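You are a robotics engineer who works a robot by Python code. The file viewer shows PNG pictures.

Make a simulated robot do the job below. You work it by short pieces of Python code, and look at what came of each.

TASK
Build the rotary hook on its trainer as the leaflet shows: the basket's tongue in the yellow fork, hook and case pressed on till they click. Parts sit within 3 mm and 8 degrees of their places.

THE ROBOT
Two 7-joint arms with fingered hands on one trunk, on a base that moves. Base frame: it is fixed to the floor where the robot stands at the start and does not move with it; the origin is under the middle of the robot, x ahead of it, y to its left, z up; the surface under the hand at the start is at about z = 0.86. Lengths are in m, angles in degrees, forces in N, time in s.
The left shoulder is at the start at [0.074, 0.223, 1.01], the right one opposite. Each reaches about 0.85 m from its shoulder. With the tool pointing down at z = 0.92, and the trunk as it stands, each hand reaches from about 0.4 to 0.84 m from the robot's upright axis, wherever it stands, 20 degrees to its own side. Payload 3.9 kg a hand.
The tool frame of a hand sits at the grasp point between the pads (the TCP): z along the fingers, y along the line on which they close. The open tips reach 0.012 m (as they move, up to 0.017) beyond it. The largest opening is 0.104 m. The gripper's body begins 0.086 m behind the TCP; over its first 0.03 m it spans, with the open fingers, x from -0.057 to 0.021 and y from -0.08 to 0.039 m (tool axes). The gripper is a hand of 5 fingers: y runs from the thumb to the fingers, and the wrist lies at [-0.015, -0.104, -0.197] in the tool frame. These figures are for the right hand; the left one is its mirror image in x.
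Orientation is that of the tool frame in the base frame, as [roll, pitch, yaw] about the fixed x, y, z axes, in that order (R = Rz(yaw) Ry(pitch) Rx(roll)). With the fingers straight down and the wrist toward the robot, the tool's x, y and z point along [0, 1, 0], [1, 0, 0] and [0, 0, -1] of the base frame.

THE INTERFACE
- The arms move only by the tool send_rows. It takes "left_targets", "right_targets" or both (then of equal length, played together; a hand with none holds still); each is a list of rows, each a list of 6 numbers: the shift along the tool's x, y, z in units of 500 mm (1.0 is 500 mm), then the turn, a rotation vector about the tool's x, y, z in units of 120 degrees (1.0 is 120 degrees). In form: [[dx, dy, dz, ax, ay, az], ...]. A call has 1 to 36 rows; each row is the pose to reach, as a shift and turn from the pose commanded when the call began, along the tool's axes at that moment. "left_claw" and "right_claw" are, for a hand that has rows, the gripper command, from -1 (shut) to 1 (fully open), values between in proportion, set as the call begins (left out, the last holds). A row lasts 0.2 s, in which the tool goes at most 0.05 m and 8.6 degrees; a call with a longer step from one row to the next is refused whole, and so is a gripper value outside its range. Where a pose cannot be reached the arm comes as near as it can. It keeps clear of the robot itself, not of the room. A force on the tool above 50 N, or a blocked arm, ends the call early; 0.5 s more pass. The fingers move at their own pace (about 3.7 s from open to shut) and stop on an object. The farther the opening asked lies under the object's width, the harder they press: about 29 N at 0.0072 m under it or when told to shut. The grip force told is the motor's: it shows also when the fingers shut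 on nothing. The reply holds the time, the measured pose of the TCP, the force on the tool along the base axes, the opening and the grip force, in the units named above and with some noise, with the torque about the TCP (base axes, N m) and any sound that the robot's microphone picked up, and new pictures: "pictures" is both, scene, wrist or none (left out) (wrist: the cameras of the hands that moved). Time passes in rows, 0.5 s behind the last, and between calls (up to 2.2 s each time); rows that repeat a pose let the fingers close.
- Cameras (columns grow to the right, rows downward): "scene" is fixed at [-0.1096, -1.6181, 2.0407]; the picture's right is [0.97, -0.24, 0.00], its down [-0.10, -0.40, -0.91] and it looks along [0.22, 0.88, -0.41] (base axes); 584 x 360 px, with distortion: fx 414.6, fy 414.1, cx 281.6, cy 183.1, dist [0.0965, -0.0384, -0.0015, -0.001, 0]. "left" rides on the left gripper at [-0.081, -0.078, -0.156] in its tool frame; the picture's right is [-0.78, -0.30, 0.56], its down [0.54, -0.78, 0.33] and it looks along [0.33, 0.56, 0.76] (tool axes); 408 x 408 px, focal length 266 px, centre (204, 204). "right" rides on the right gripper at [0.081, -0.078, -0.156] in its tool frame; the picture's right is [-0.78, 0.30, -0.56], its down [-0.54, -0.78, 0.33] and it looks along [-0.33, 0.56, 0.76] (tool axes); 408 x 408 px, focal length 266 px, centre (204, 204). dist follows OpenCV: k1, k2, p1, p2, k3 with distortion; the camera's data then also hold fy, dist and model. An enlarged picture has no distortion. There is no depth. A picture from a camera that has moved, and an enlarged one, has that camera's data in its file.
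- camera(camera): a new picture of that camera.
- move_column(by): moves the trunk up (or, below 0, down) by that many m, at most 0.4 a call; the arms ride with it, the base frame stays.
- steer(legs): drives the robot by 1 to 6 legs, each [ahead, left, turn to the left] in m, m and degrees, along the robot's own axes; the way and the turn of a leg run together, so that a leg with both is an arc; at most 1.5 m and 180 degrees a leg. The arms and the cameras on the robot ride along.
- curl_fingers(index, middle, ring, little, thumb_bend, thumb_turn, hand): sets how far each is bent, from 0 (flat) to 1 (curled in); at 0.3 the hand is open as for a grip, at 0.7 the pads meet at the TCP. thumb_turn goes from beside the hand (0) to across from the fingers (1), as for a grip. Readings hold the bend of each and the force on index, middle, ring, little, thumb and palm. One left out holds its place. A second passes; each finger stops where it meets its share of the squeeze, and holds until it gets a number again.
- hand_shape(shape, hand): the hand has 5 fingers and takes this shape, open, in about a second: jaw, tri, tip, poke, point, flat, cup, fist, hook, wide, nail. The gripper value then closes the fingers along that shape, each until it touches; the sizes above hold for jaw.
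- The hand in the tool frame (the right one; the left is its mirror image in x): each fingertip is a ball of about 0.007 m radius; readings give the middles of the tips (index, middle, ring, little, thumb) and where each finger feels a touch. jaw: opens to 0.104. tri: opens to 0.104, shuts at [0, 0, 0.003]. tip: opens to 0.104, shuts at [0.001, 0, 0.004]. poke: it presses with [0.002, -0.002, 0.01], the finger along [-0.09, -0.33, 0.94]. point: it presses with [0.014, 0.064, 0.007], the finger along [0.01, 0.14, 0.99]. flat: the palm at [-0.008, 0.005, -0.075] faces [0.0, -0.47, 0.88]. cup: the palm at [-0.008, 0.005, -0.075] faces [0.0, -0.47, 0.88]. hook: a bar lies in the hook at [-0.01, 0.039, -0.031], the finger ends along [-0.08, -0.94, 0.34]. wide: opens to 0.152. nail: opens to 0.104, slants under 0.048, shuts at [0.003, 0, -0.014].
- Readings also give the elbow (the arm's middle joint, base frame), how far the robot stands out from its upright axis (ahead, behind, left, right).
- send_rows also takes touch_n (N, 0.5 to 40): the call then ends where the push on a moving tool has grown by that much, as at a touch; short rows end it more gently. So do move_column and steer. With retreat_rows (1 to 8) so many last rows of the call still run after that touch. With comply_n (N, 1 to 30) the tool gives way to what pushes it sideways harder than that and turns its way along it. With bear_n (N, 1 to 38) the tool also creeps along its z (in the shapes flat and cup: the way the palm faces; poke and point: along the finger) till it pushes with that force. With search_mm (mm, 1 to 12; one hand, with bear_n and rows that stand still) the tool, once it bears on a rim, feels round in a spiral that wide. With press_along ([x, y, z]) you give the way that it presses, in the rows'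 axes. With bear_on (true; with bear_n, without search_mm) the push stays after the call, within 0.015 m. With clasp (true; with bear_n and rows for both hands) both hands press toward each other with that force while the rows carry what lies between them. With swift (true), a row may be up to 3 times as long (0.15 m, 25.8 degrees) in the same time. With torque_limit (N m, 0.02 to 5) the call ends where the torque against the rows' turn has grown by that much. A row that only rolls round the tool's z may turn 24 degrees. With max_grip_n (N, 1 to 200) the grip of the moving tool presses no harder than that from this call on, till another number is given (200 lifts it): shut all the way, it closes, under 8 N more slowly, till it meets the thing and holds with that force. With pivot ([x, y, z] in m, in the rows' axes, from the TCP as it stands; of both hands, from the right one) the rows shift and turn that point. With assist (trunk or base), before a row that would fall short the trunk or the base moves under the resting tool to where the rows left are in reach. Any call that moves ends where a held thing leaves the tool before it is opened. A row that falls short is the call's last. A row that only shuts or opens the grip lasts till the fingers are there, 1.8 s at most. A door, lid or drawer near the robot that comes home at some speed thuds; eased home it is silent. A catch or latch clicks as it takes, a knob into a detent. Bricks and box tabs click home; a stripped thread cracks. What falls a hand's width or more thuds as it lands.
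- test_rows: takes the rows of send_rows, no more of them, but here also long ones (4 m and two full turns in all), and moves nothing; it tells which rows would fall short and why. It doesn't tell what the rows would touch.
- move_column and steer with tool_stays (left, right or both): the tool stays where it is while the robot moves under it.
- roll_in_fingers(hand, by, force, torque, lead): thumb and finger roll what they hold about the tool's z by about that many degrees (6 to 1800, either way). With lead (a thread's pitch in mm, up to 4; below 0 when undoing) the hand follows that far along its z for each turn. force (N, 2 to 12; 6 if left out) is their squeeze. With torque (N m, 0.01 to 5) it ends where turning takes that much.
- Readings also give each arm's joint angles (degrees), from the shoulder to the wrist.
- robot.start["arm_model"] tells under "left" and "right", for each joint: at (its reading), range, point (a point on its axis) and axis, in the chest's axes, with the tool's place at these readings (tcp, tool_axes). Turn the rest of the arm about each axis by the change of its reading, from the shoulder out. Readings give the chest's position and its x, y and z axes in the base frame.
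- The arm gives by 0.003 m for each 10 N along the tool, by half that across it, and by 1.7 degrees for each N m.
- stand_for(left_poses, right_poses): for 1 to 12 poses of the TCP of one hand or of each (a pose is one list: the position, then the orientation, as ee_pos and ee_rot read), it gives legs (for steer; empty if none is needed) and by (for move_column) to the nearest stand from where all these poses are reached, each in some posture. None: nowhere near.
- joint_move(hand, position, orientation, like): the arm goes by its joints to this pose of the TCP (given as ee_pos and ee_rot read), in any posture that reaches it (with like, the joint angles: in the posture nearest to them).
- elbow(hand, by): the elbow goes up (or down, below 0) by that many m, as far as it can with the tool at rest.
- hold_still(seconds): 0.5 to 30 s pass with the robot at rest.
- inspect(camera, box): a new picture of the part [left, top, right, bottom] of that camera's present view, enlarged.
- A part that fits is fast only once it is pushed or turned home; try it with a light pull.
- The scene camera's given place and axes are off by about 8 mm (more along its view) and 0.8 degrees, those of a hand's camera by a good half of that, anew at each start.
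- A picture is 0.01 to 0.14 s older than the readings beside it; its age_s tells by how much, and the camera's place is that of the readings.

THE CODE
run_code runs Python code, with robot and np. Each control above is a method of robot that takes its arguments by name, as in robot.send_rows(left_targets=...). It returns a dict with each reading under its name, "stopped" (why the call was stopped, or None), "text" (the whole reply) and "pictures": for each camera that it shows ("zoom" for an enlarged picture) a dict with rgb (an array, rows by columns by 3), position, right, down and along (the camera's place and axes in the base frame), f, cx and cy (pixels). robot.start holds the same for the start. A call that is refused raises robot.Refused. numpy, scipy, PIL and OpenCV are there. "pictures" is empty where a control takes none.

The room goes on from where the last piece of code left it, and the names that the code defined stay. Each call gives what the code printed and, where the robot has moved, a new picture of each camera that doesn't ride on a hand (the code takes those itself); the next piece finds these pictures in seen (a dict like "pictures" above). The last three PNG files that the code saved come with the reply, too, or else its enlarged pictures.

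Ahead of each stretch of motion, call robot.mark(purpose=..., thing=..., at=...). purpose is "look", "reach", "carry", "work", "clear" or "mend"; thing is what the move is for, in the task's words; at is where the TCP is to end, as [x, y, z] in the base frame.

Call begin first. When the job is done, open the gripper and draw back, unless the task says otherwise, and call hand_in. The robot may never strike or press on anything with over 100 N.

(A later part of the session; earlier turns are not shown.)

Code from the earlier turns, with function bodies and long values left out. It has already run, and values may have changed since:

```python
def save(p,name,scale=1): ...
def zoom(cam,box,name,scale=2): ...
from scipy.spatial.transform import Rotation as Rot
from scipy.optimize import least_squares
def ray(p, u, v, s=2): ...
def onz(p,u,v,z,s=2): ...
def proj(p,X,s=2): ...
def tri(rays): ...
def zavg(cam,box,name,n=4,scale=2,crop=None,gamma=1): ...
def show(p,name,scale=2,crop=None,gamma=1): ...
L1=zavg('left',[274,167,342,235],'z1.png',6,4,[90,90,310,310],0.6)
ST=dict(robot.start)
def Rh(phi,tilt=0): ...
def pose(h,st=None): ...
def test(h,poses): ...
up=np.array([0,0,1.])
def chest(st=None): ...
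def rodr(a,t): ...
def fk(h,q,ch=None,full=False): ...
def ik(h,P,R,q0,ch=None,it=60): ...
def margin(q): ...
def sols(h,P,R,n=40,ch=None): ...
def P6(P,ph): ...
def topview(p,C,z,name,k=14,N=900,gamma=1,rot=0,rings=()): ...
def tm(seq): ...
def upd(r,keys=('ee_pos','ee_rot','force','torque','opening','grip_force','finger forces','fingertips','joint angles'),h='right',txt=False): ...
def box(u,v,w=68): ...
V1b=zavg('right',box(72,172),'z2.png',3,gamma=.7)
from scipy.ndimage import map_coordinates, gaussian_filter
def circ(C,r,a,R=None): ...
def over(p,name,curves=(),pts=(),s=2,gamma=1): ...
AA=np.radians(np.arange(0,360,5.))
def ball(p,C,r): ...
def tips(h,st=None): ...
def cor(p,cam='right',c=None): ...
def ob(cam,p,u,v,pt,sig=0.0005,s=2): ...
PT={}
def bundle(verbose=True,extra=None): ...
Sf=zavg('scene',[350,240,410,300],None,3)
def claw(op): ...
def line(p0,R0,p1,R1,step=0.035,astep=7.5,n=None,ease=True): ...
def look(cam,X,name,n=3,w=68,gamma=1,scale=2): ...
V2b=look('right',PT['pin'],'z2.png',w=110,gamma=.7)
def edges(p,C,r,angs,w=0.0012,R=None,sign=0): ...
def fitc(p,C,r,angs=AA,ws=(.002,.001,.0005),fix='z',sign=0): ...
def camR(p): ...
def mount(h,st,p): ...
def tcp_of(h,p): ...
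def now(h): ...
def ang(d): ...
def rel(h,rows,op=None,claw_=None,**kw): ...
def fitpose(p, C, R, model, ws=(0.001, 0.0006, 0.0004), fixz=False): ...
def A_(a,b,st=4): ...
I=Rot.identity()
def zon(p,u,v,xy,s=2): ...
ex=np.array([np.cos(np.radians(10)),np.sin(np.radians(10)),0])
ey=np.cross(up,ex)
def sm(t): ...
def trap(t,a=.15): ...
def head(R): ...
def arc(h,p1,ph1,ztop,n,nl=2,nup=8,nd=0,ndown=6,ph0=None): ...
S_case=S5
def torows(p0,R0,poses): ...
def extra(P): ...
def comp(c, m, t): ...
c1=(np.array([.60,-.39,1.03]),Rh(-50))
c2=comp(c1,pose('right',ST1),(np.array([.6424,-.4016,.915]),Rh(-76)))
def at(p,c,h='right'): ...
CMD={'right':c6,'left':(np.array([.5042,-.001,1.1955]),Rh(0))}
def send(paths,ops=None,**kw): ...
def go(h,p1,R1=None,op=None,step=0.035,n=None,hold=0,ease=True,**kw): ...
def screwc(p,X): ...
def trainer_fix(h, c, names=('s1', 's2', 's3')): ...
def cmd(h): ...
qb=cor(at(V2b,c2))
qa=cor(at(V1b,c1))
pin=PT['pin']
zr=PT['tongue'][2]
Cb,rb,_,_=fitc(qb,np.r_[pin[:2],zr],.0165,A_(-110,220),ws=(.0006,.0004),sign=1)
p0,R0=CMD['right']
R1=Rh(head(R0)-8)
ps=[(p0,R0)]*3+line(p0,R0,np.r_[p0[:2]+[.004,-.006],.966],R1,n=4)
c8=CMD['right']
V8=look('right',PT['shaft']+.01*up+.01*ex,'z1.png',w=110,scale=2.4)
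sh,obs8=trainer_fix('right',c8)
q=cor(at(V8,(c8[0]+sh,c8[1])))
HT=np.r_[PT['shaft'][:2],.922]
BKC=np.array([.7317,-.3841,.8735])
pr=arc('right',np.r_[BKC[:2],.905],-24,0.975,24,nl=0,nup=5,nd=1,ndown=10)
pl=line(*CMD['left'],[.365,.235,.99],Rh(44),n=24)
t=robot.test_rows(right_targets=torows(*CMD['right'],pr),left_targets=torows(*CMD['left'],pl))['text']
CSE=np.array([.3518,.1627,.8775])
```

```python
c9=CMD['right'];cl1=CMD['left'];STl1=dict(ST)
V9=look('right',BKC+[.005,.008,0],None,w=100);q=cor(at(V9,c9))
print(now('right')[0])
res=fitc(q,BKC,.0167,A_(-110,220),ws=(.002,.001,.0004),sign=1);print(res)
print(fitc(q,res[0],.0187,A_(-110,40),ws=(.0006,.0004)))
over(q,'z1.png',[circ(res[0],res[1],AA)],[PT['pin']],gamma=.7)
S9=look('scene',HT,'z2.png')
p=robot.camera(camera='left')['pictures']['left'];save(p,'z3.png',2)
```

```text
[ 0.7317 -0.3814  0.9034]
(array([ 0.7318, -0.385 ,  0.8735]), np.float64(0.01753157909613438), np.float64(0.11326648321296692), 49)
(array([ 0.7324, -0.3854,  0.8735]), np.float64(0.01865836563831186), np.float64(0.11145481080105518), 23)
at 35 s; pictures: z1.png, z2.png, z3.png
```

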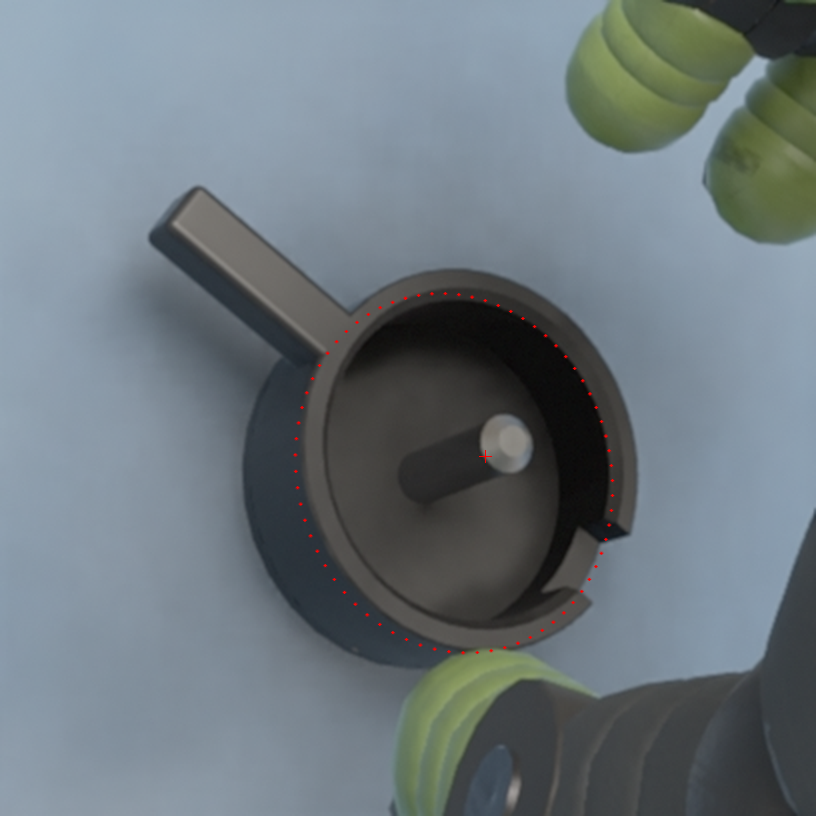

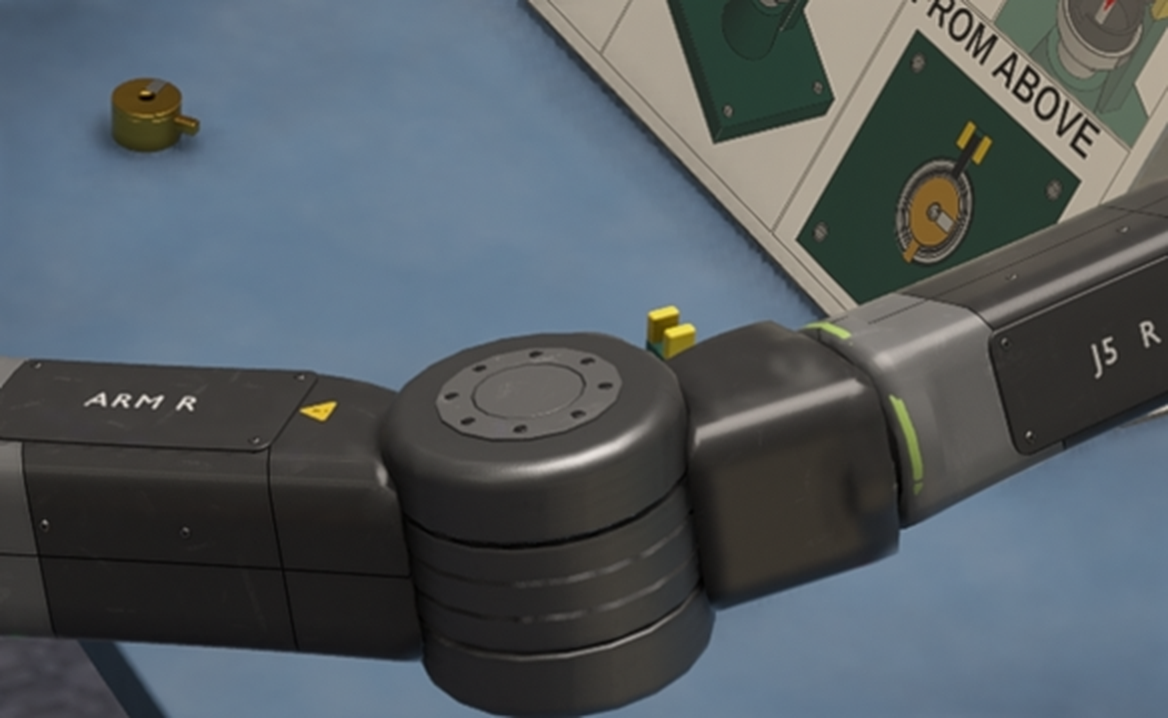

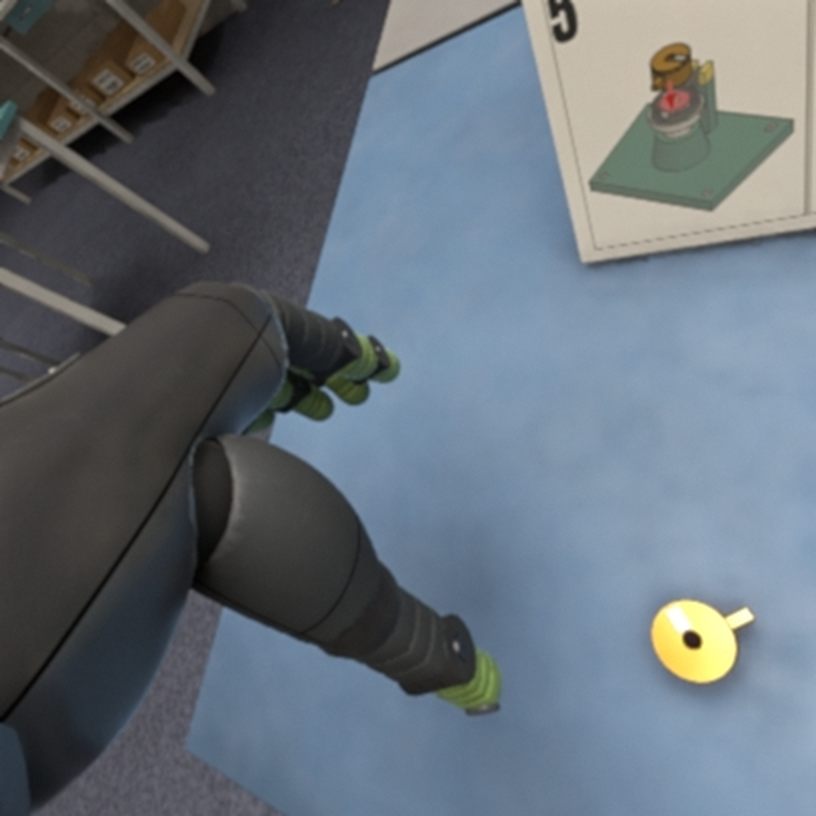

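```python
pn=onz(q,511,440,.8796);print(pn)
res=fitc(q,np.r_[pn[:2],.8735],.0167,A_(-110,220),ws=(.0006,.0004),sign=1);print(res)
print(fitc(q,res[0],.0187,A_(-110,40),ws=(.0006,.0004)))
BK9=res[0]
def tongue_dir(q,C,a,r0=.022,r1=.035,hw=.0028,side=-1,z=0):
    # direction of one side edge of the tongue
    img=gaussian_filter(np.asarray(q['rgb'],float)**.5,(0.7,0.7,0));e=np.array([np.cos(np.radians(a)),np.sin(np.radians(a)),0]);n=np.cross(up,e)
    out=[];t=np.linspace(-.0012,.0012,97)+side*hw
    for r in np.linspace(r0,r1,14):
        uv=proj(q,C+z*up+r*e+np.outer(t,n),1);s=np.array([map_coordinates(img[...,c],[uv[:,1],uv[:,0]],order=3,prefilter=False) for c in range(3)])
        out.append((r,t[np.argmax(np.linalg.norm(np.gradient(s,axis=1),axis=0))]))
    out=np.array(out);k=np.polyfit(*out.T,1);return a+np.degrees(k[0]),k[1]*1e3,np.std(out[:,1]-np.polyval(k,out[:,0]))*1e3
print(tongue_dir(q,BK9,55.7))
topview(q,BK9+.012*np.array([np.cos(.972),np.sin(.972),0]),.8735,'z1.png',rot=55.7,gamma=.7)
L5=zavg('left',[290,10,400,120],'z2.png',2)
Lc1=zavg('left',box(351,320),'z3.png',3)
Lt1=zavg('left',box(228,328),None,2);Lf1=zavg('left',box(175,190),None,2)
```

```text
[ 0.7334 -0.3872  0.8796]
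(array([ 0.7333, -0.3871,  0.8735]), np.float64(0.016857874598293795), np.float64(0.02151636512475255), 83)
(array([ 0.7332, -0.3868,  0.8735]), np.float64(0.018917289487771265), np.float64(0.016955389401066), 38)
(np.float64(55.555186491340564), np.float64(-2.624395604395604), np.float64(0.007874605968064437))
at 35 s; pictures: z1.png, z2.png, z3.png
```

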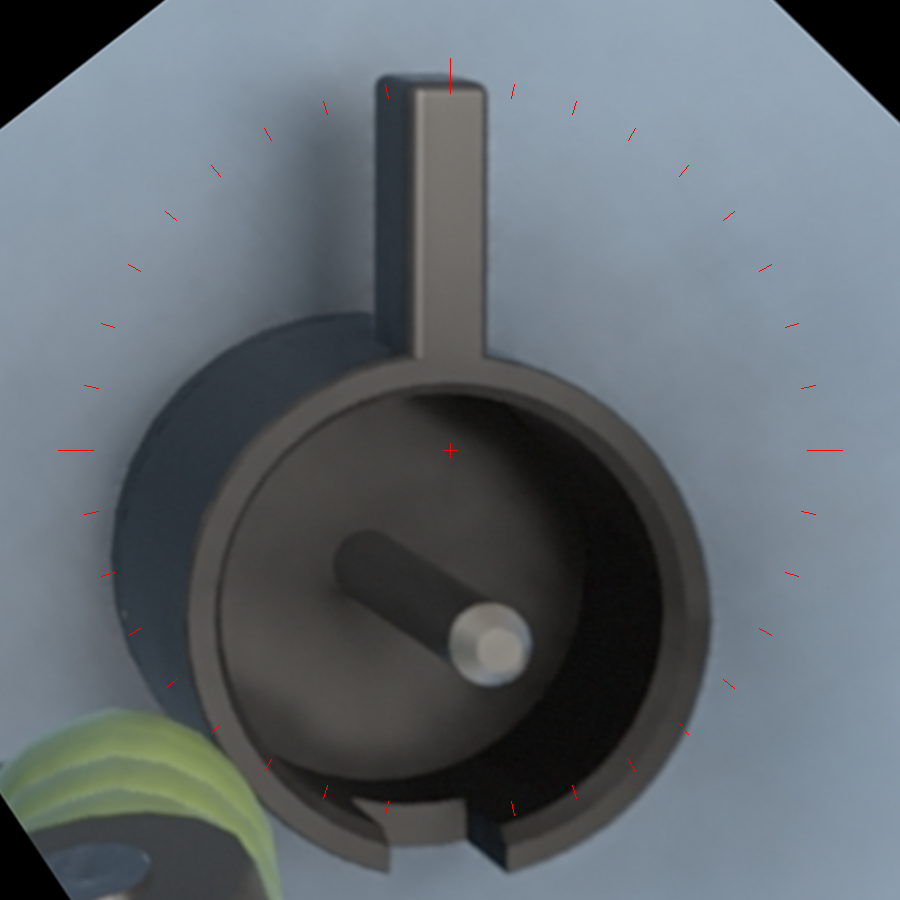

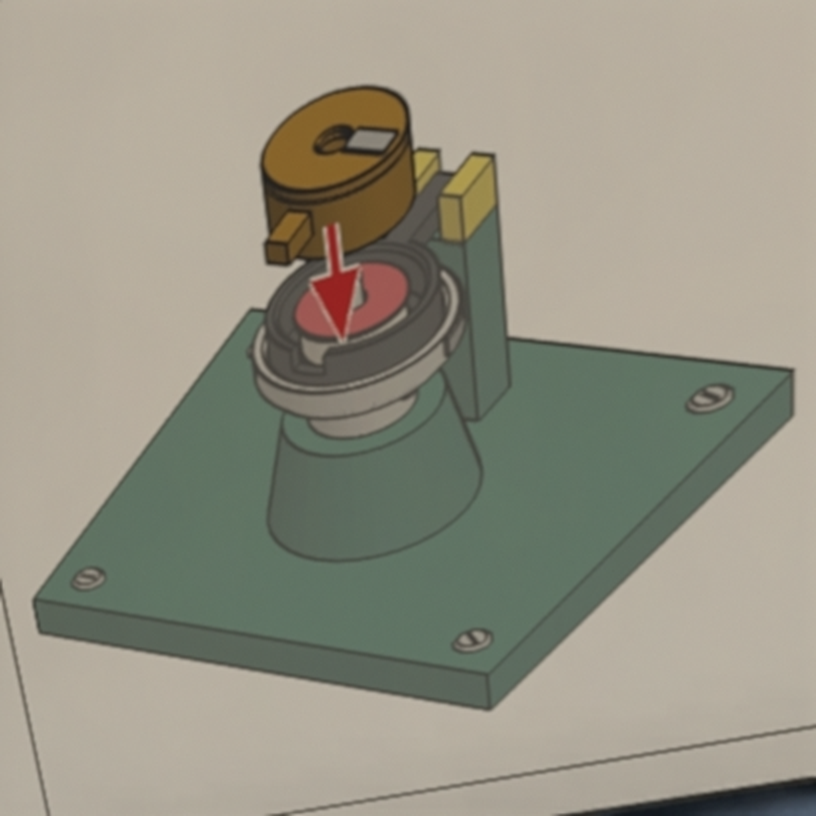

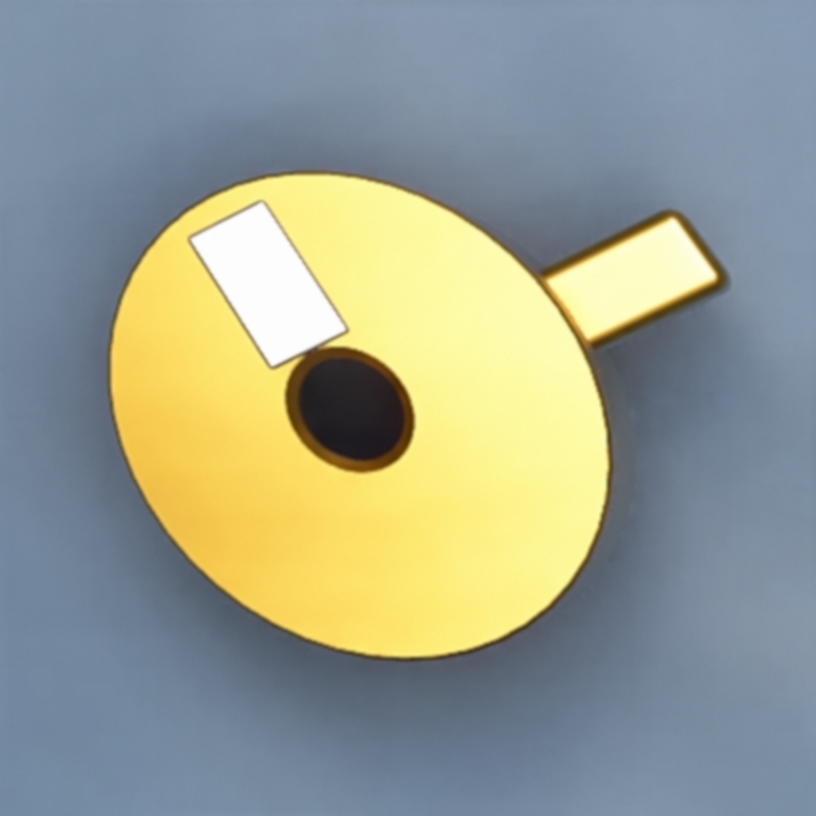

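```python
RBI=.01665
res=fitc(q,BK9,RBI,A_(-110,220),ws=(.0006,.0004),sign=1,fix='r');print(res)
G=res[0]+.0012*up+Rh(-24).apply([0,.0005,0])
robot.mark(purpose='reach',thing='basket',at=list(map(float,G)))
go('right',G,step=.012)
c10=CMD['right'];V10=look('right',c10[0]+[.004,.006,0],None,w=110);q=cor(at(V10,c10))
def findc(q,C,r,angs,sign=1,span=.004,R=None):
    # coarse search for the circle with the strongest edge
    img=gaussian_filter((np.asarray(q['rgb'],float)**.5).sum(2),1);best=(-1e9,None)
    for dx in np.arange(-span,span,.0002):
        for dy in np.arange(-span,span,.0002):
            c=C+[dx,dy,0];v=[map_coordinates(img,proj(q,circ(c,r+e,angs,R),1)[:,::-1].T,order=1) for e in(-.0003,.0003)]
            dv=v[1]-v[0];s=np.tanh(sign*dv if sign else np.abs(dv)).sum()
            if s>best[0]:best=(s,c)
    return best[1]
C0=findc(q,res[0],RBI,A_(-110,220))
res=fitc(q,C0,RBI,A_(-110,220),ws=(.0006,.0004),sign=1,fix='r');print(res,c10[1].inv().apply(res[0]-c10[0]))
over(q,'z1.png',[circ(res[0],res[1],AA)],gamma=.7);S10=look('scene',BKC,'z2.png')
```

```text
(array([ 0.7328, -0.3858,  0.8758]), 0.01665, np.float64(0.020415777043415045), 83)
t 36.0 stopped: None
   ee_pos [0.7334, -0.3879, 0.8759]
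   ee_rot [-179.7, 0.2, 66.0]
   force [1.3, -0.7, -0.4]
   torque [0.01, 0.0, 0.01]
   opening 0.0481
   grip_force 0.1
   finger forces [0.1, 0.1, 0.1, 0.1, 0.0, 0.0]
   fingertips [[0.0085, 0.0314, 0.0042], [-0.0088, 0.0311, 0.0033], [-0.0248, -0.0071, -0.0557], [-0.0369, -0.0088, -0.0619], [-0.0002, -0.0318, 0.0027]]
   joint angles [115.9, 39.5, -103.6, 55.6, 76.2, -63.4, 44.7]
  * right joints allow a turn about the tool's z of [50.0, -60.0]
 []
(array([ 0.731 , -0.3834,  0.8766]), 0.01665, np.float64(0.023396551101386928), 76) [ 0.0015 -0.0031  0.0004]
at 36 s; pictures: scene, z1.png, z2.png
```

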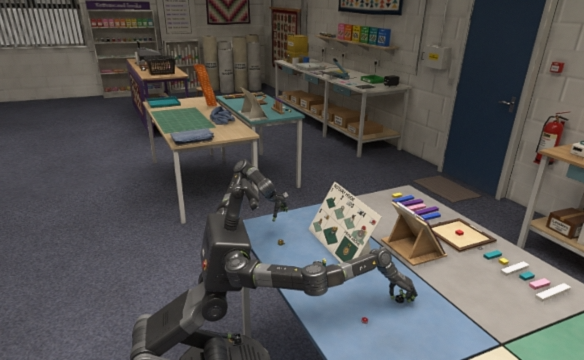

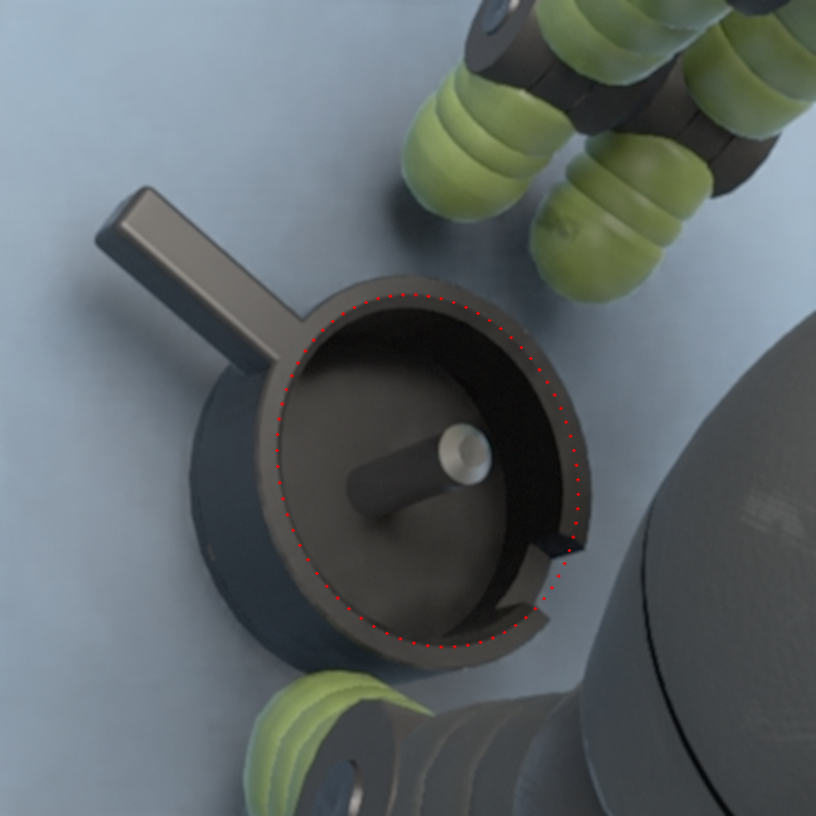

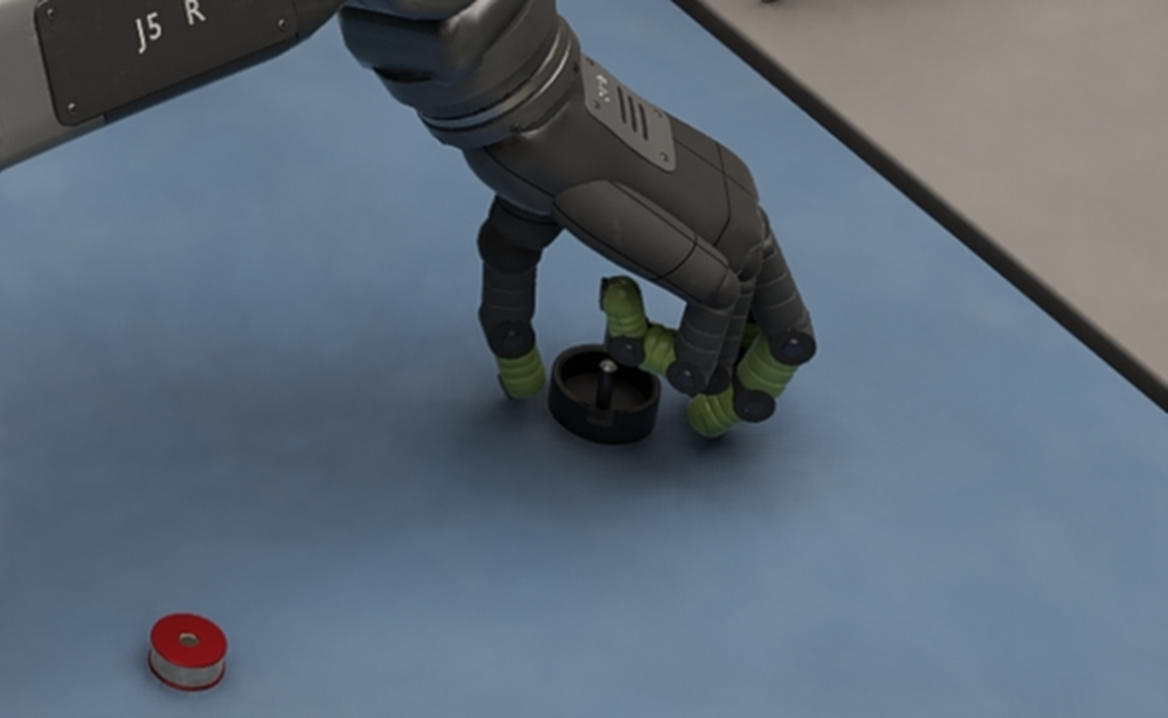

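```python
def inhand(h,c,ph,uvh,ps,uvs,tipuv,s=2):
    T=c[0]+c[1].apply(ST[h+'_fingertips']);qs=cor(ps,'scene')
    d=np.array([np.array(uv)-proj(qs,T[i])[0] for i,uv in tipuv.items()]);print('tip px offsets',d)
    X,e=tri([ray(cor(at(ph,c,h),h),*uvh,s),ray(qs,*(np.array(uvs)-d.mean(0)))]);return c[1].inv().apply(X-c[0]),e
print(inhand('right',c10,V10,(471,452),S10,(607,366),{4:(519,379),1:(709,416)}))
def fitlevel(p,C,model,ws=(.0006,.0004),R=None,fixz=False):
    C=np.array(C,float);R=R or I;n=R.apply(up)
    for w in ws:
        Es=[edges(p,C+n*dz,r,a,w,R,sg) for r,dz,a,sg in model]
        def f(x):
            out=[]
            for (r,dz,a,sg),E in zip(model,Es):
                c=C+x+n*dz
                for u,v in E:
                    o,d=ray(p,u,v,1);X=o+d*((c-o)@n)/(d@n);out.append((np.linalg.norm(X-c)-r)*1e3)
            return np.r_[out,x[2]*(1e5 if fixz else 0)]
        s=least_squares(f,np.zeros(3),loss='cauchy',f_scale=.06,x_scale=1e-3);C=C+s.x
    return C,np.median(np.abs(s.fun)),len(s.fun)
def bmodel(caz): return [(RBI+.00205,0,A_(caz+100,caz+260),0),(RBI,0,A_(caz-100,caz+80),1)]
for p,c in((V9,c9),(V10,c10)):
    q=cor(at(p,c));C0=findc(q,np.array([.732,-.385,.875]),RBI,A_(10,190));r_=fitlevel(q,C0,bmodel(110));print(r_,c[1].inv().apply(r_[0]-c[0]))
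```

```text
tip px offsets [[-2.8056  9.352 ]
 [ 1.4286  9.442 ]]
(array([ 0.0013, -0.003 , -0.0057]), [np.float64(7.769717554941297e-06), np.float64(7.769717555228304e-06)])
(array([ 0.733 , -0.3865,  0.8743]), np.float64(0.022664810711506972), 83) [-0.0016  0.0022  0.0307]
(array([ 0.7313, -0.3842,  0.8751]), np.float64(0.05686675634567276), 83) [ 0.0009 -0.0025  0.0019]
at 36 s; pictures: none, as the robot has not moved
```

```python
p0,R0=CMD['right']
r=send({'right':[(p0+R0.apply([.0008,-.002,.0007]),R0)]*6},{'right':0},max_grip_n=10)
c11=CMD['right'];V11=look('right',c11[0]+[.004,.006,0],None,w=110);q=cor(at(V11,c11))
C0=findc(q,c11[0],RBI,A_(10,190));r_=fitlevel(q,C0,bmodel(110));print(r_,c11[1].inv().apply(r_[0]-c11[0]))
print(tongue_dir(q,r_[0],55.7))
over(q,'z1.png',[circ(r_[0],RBI,AA)],[r_[0]+.0061*up],gamma=.7);S11=look('scene',BKC,'z2.png')
```

```text
t 37.7 stopped: None
   ee_pos [0.7316, -0.3839, 0.8761]
   ee_rot [-179.7, 0.2, 66.0]
   force [0.4, -0.1, -0.2]
   torque [0.01, 0.01, 0.02]
   opening 0.0304
   grip_force 7.7
   finger forces [3.5, 3.0, 0.1, 0.0, 6.2, 0.0]
   fingertips [[0.009, 0.0219, 0.0045], [-0.0086, 0.0214, 0.0037], [-0.0249, -0.0068, -0.0615], [-0.036, -0.0073, -0.0663], [-0.0005, -0.0251, 0.003]]
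   joint angles [116.0, 39.7, -103.7, 56.4, 75.9, -63.5, 45.3]
  * left_mean force [0.2, 0.14, -0.02]
  * right_mean force [0.03, -0.26, 0.24]
  * right_touch [[0.0079, 0.017, 0.0038], [-0.0072, 0.0168, 0.0031], None, None, [-0.0008, -0.019, 0.0034]]
  * right joints allow a turn about the tool's z of [50.0, -60.0]
 []
(array([ 0.7319, -0.3842,  0.8748]), np.float64(0.04427636199932743), 78) [0.0003 0.0001 0.0015]
(np.float64(57.488132019968724), np.float64(-2.7930219780219767), np.float64(0.011919404913869888))
at 38 s; pictures: scene, z1.png, z2.png
```

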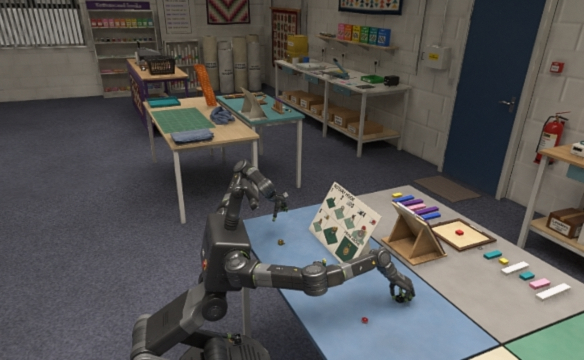

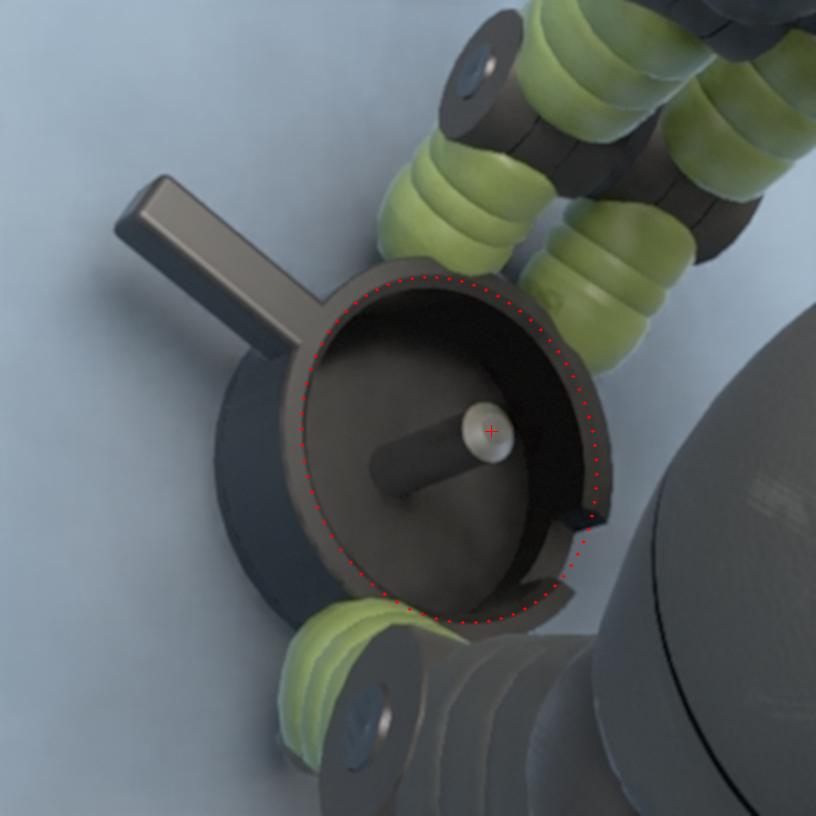

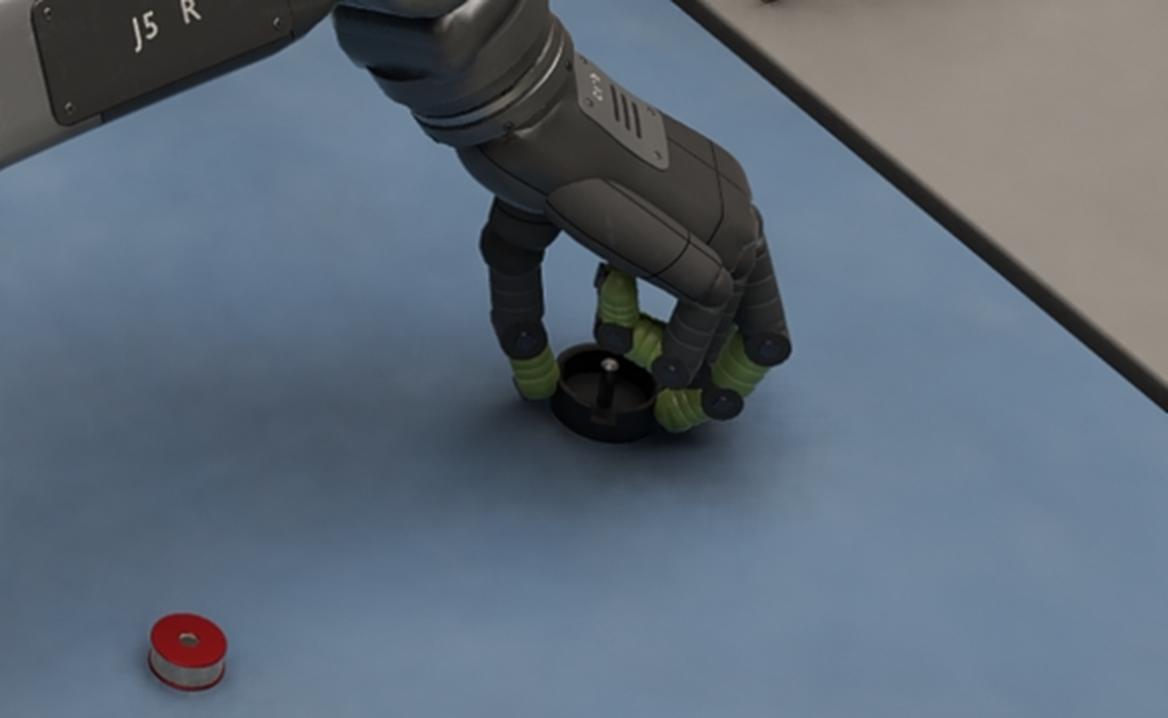

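```python
Lfull=dict(L1);Lfull.update(f=265.6,cx=204,cy=204)
Sfull=cor(robot.camera(camera='scene')['pictures']['scene'],'scene')
print(tri([ray(Lfull,518,78),ray(Sfull,382,216.5,1)]),tri([ray(Lfull,742,392),ray(cor(Sf,'scene'),219,383)]))
LTR=tri([ray(Lfull,518,78),ray(Sfull,382,216.5,1)])[0];LBR=tri([ray(Lfull,742,392),ray(cor(Sf,'scene'),219,383)])[0]
def leafdist(X):
    a=LTR-LBR;s=np.clip((X-LBR)@a/(a@a),0,1);t=np.clip((X-LBR)@ey,0,.42);return np.linalg.norm(X-(LBR+s*a+t*ey))
def clear(h,ps):
    m=1 if h=='right' else -1
    return {n:round(min(leafdist(p+R.apply(o)) for p,R in ps),3) for n,o in dict(cam=[.081*m,-.078,-.156],wrist=[-.015*m,-.104,-.197],knuck=[0,.06,-.04],tcp=[0,0,0]).items()}
pr=arc('right',np.r_[HT[:2],.949],-71.75,0.966,18,nl=2,nup=7,nd=1,ndown=4)
print(clear('right',pr));print(robot.test_rows(right_targets=torows(*CMD['right'],pr))['text'])
```

```text
(array([ 0.7533, -0.1356,  1.1264]), [np.float64(0.00010808409674172142), np.float64(0.00010808409674171062)]) (array([ 0.6   , -0.1574,  0.8657]), [np.float64(0.0006042286313448515), np.float64(0.0006042286313451698)])
{'cam': np.float64(0.113), 'wrist': np.float64(0.22), 'knuck': np.float64(0.148), 'tcp': np.float64(0.116)}
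every row is in reach
right fingertips at the last pose, as now bent (base frame): [[0.466, -0.152, 0.945], [0.449, -0.158, 0.945], [0.424, -0.135, 1.01], [0.414, -0.138, 1.015], [0.443, -0.111, 0.946]]
at 38 s; pictures: scene
```

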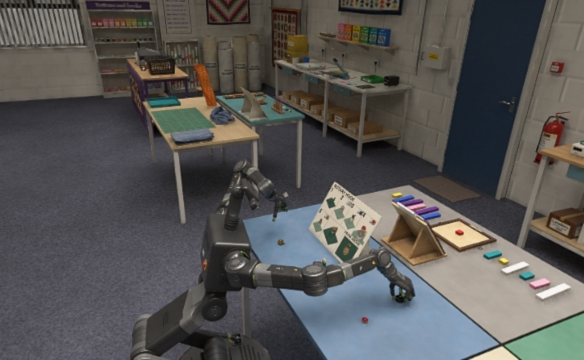

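```python
robot.mark(purpose='carry',thing='basket',at=[float(HT[0]),float(HT[1]),.932])
r=send({'right':pr})
```

```text
t 42.4 stopped: None
   ee_pos [0.4508, -0.1342, 0.9473]
   ee_rot [179.8, 0.0, 18.3]
   force [-1.1, 0.0, -0.1]
   torque [-0.05, -0.01, 0.03]
   opening 0.0306
   grip_force 9.9
   finger forces [4.4, 3.9, 0.0, 0.0, 8.6, 0.1]
   fingertips [[0.0096, 0.0215, 0.004], [-0.0098, 0.0207, 0.0037], [-0.0245, -0.0045, -0.0655], [-0.0372, -0.005, -0.0697], [-0.0007, -0.0246, 0.0027]]
   joint angles [146.9, 20.0, -114.7, 109.0, 107.5, -104.0, 146.2]
  * right_touch [[0.0065, 0.0166, 0.0032], [-0.0065, 0.0164, 0.0039], None, None, [0.0005, -0.0193, 0.0034]]
  * right joints allow a turn about the tool's z of [60.0, -300.0]
 []
at 42 s; pictures: scene
```

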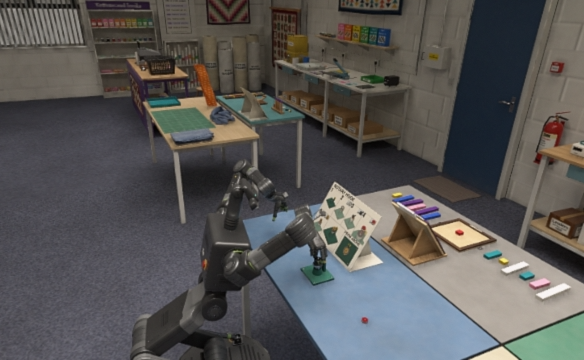

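```python
c12=CMD['right'];print(now('right')[0])
ex=np.array([np.cos(np.radians(9.75)),np.sin(np.radians(9.75)),0]);ey=np.cross(up,ex)
PT['s4']=PT['s1']+PT['s3']-PT['s2']
V12=look('right',HT+.012*up+.012*ex,'z1.png',w=110,gamma=.7,scale=2.4);S12=look('scene',HT,'z2.png')
p=robot.camera(camera='right')['pictures']['right'];over(cor(at(p,c12)),'z3.png',pts=[PT[n] for n in('s1','s2','s3','s4')])
```

```text
[ 0.452  -0.1346  0.9481]
at 42 s; pictures: z1.png, z2.png, z3.png
```

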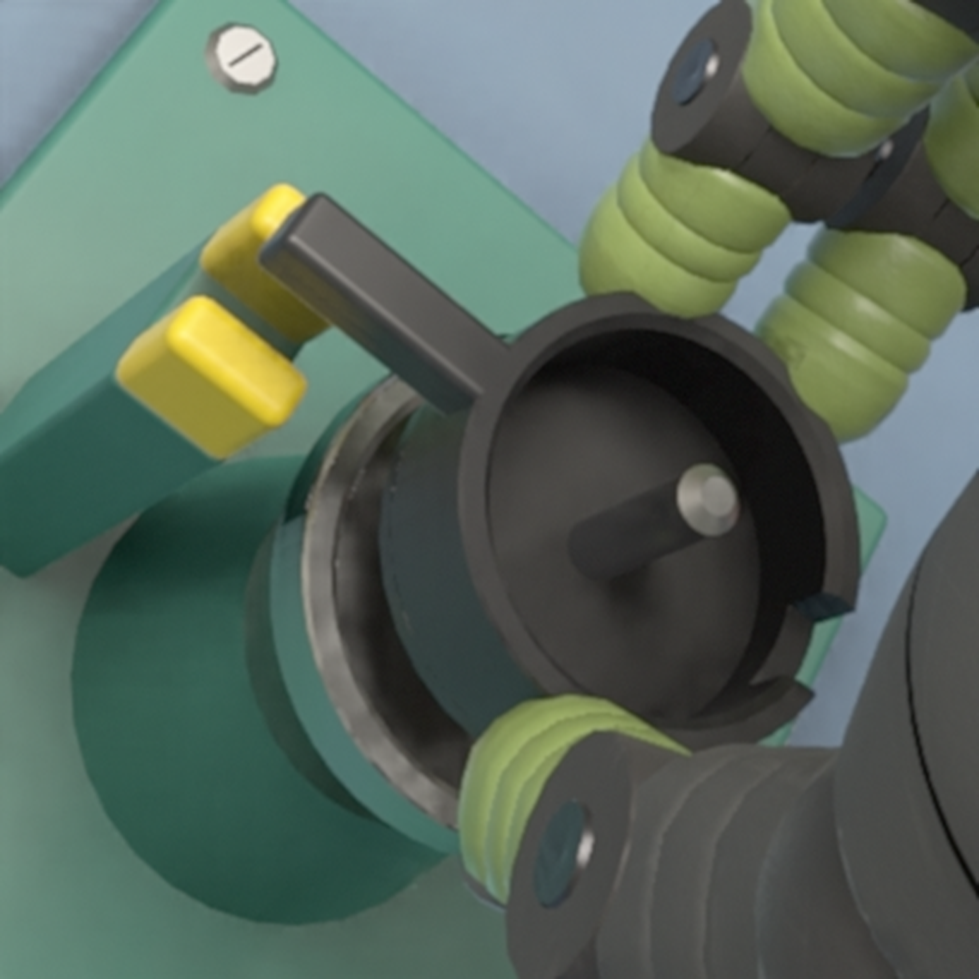

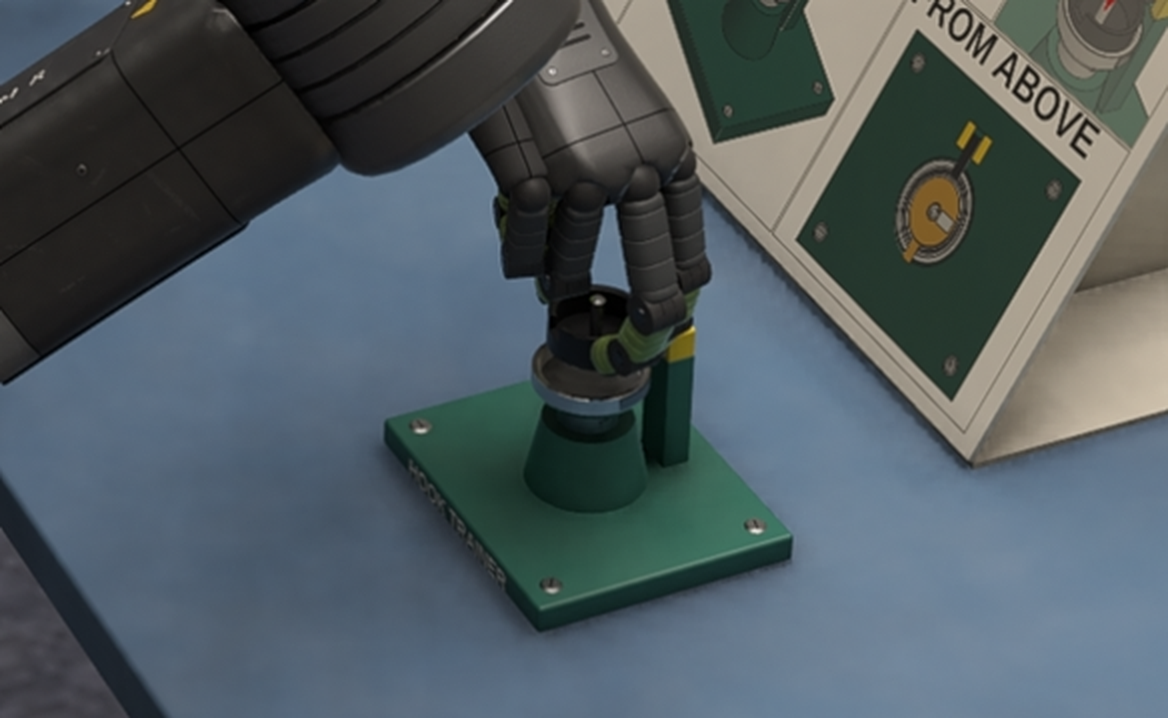

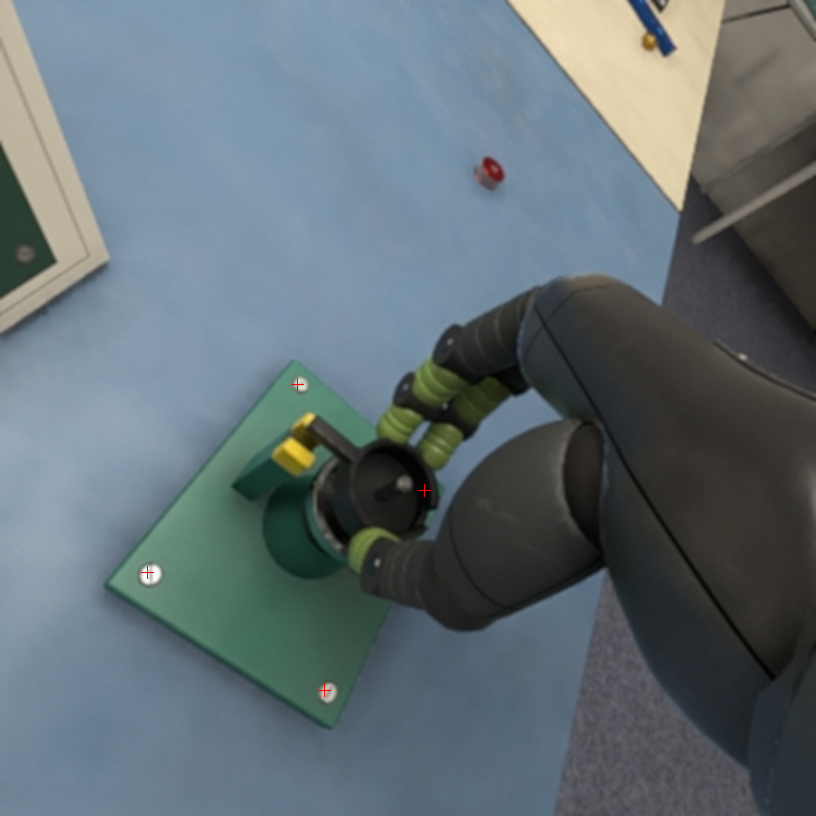

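```python
def trainer_pose(h,c,names):
    sh,obs=trainer_fix(h,c,names)
    def cc(x): return (c[0]+x[:3],Rot.from_rotvec(x[3:])*c[1])
    s=least_squares(lambda x:np.r_[np.concatenate([proj(cor(at(p,cc(x),h),h),X-.0008*up,1)[0]-uv for q,uv,X,p in obs])/.8,np.degrees(x[3:])/[.15,.15,.4]],np.zeros(6),x_scale=1e-3)
    print('   pose',(s.x[:3]*1e3).round(2),np.degrees(s.x[3:]).round(2),s.fun.round(1));return cc(s.x)
def scene_ray(ps,uv,screws):
    qs=cor(ps,'scene');d=np.array([np.array(u)-proj(qs,PT[n])[0] for n,u in screws.items()]);print('scene px off',d.round(1).tolist())
    return ray(qs,*(np.array(uv)-d.mean(0)))
t12=trainer_pose('right',c12,('s1','s3','s4'));q=cor(at(V12,t12))
print('hook',fitlevel(q,HT,[(.0222,0,A_(28,105,2),0)],ws=(.001,.0005),fixz=True),HT)
print('cone',fitlevel(q,np.r_[HT[:2],.8703],[(.024,0,A_(30,170,3),1)],ws=(.001,.0005),fixz=True))
C0=findc(q,t12[0]-.001*up,RBI,A_(-40,130));r_=fitlevel(q,C0,bmodel(62));print('basket',r_,t12[1].inv().apply(r_[0]-t12[0]))
Cc,Rc,e,n=fitpose(q,r_[0],I,bmodel(62)+[(RBI+.00205,0,A_(25,90),-1),(RBI+.00205,-.0132,A_(30,90),0)],ws=(.0005,.0004));print(Cc,np.degrees(Rc.as_rotvec()),e,n)
print('pin',tri([ray(q,713,496,2.4),scene_ray(S12,(597,299.5),{'s1':(755,525),'s2':(551,585),'s3':(420,425)})]))
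print('tongue',tongue_dir(q,r_[0],9.75))
over(q,'z1.png',[circ(r_[0],RBI,AA),circ(r_[0]-.0132*up,.0187,AA),circ(HT,.0222,AA),circ(r_[0]-.0115*up,.0028,AA[::6])],[r_[0]+.0061*up]+[HT+.01*up+a*ex+b*ey for a in(.029,.041) for b in(-.0035,.0035,.009)],gamma=.7,s=2.4)
```

```text
s1 [-1.65 -1.64  0.  ] 3.4 0.04
   s3 [-2.61 -0.51  0.  ] 3.4 0.04
   s4 [-1.9  -0.45  0.  ] 3.42 0.041
   shift [ 1.71  0.06 -2.28] res px [-0.5  0.5  0.8 -0.1 -0.4 -0.3]
   pose [ 1.83 -0.01 -3.07] [0.05 0.08 0.02] [-0.1  0.5  0.5 -0.  -0.4 -0.3  0.3  0.5  0. ]
hook (array([ 0.4511, -0.1332,  0.922 ]), np.float64(0.03150463870258899), 40) [ 0.4502 -0.1338  0.922 ]
cone (array([ 0.4506, -0.1337,  0.8703]), np.float64(0.02543124179245175), 48)
basket (array([ 0.4527, -0.1333,  0.9452]), np.float64(0.03989002589937715), 72) [ 0.0008 -0.0003  0.0008]
[ 0.453  -0.1326  0.9462] [ 1.2632  0.519  -0.0007] 0.08837562556860898 105
scene px off [[-0.4, 0.4], [0.6, 0.5], [1.1, -1.5]]
pin (array([ 0.4525, -0.1332,  0.9514]), [np.float64(0.0003959441970593493), np.float64(0.0003959441970594203)])
tongue (np.float64(9.737407520986135), np.float64(-2.5437362637362635), np.float64(0.013333660383220803))
at 42 s; pictures: z1.png
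```

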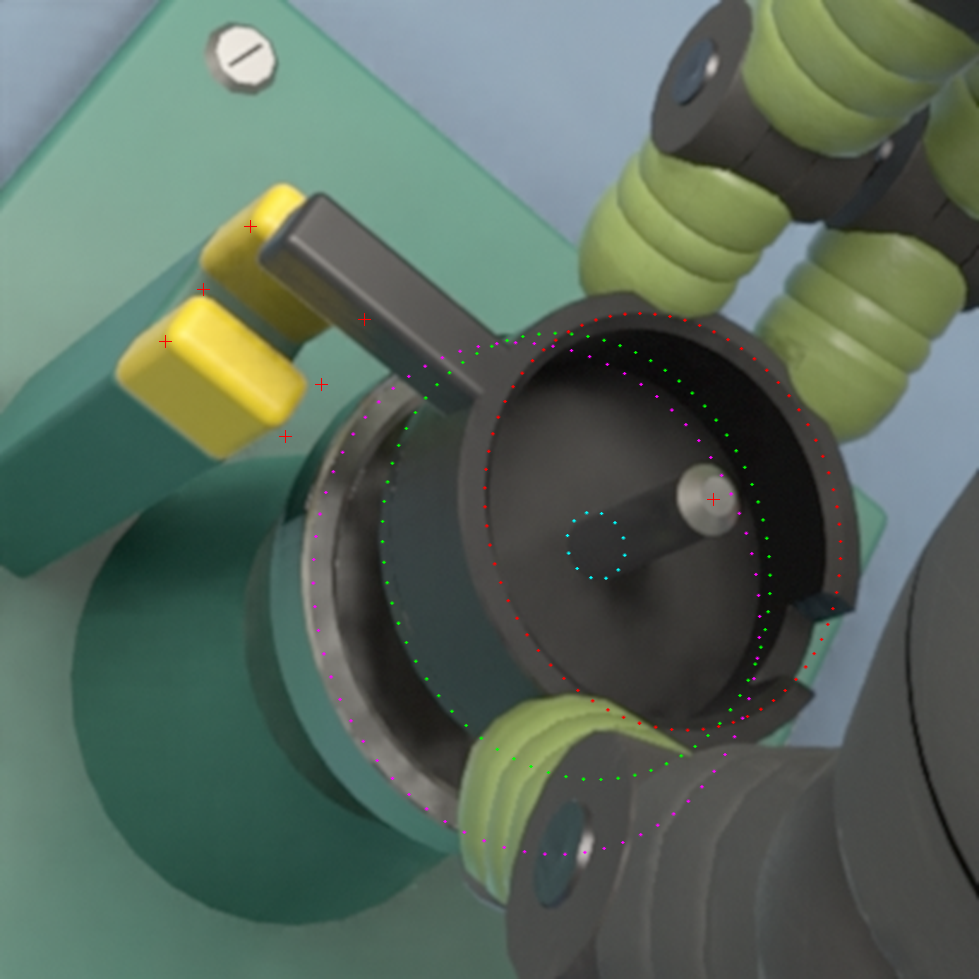

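```python
p0,R0=CMD['right']
go('right',p0+[-.002,-.0005,-.007],n=3,hold=1)
c13=CMD['right']
def basket_meas(c,name='z1.png'):
    V=look('right',HT+.008*up+.012*ex,None,w=110);S=look('scene',HT,'z2.png')
    t=trainer_pose('right',c,('s1','s3','s4'));q=cor(at(V,t))
    hk=fitlevel(q,np.array([.4506,-.1338,.9207]),[(.0222,0,A_(28,105,2),0)],ws=(.001,.0005),fixz=True);print('hook',hk)
    C0=findc(q,t[0]-.001*up,RBI,A_(-40,130));r_=fitlevel(q,C0,bmodel(62));print('basket',r_,t[1].inv().apply(r_[0]-t[0]))
    print('tongue',tongue_dir(q,r_[0],9.75,r1=.029))
    over(q,name,[circ(r_[0],RBI,AA),circ(hk[0],.0222,AA)],[r_[0]+.0061*up],gamma=.7,s=2.4)
    return t,q,S,r_[0]
t13,q13,S13,B13=basket_meas(c13)
```

```text
t 43.2 stopped: None
   ee_pos [0.4492, -0.1341, 0.9424]
   ee_rot [179.8, 0.0, 18.3]
   force [-0.2, -0.6, -0.1]
   torque [0.02, 0.01, -0.02]
   opening 0.0306
   grip_force 10.1
   finger forces [4.6, 3.9, 0.1, 0.1, 8.5, 0.0]
   fingertips [[0.0096, 0.0215, 0.004], [-0.0098, 0.0207, 0.0037], [-0.0245, -0.0045, -0.0655], [-0.0372, -0.005, -0.0697], [-0.0007, -0.0246, 0.0027]]
   joint angles [146.5, 19.9, -114.8, 109.6, 107.3, -103.6, 146.9]
  * right_touch [[0.0073, 0.0176, 0.0042], [-0.0062, 0.0173, 0.004], None, None, [0.0001, -0.0185, 0.0032]]
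  * right joints allow a turn about the tool's z of [60.0, -300.0]
 []
   s1 [-2.18 -1.2   0.  ] 3.35 0.037
   s3 [-1.98 -1.06  0.  ] 3.36 0.041
   s4 [-2.19 -1.2   0.  ] 3.37 0.037
   shift [2.17 1.22 0.22] res px [-0.6  0.4  0.9 -0.3 -0.4 -0.1]
   pose [ 2.28  1.16 -0.56] [0.04 0.07 0.04] [ 0.   0.4  0.5 -0.1 -0.4 -0.3  0.3  0.5  0.1]
hook (array([ 0.4508, -0.1338,  0.9207]), np.float64(0.018680744182340836), 39)
basket (array([ 0.4511, -0.1327,  0.9405]), np.float64(0.04262912681832556), 76) [ 0.0007 -0.0002  0.001 ]
tongue (np.float64(9.96632080020246), np.float64(-2.651632653061229), np.float64(0.011285157866377977))
at 43 s; pictures: scene, z2.png, z1.png
```

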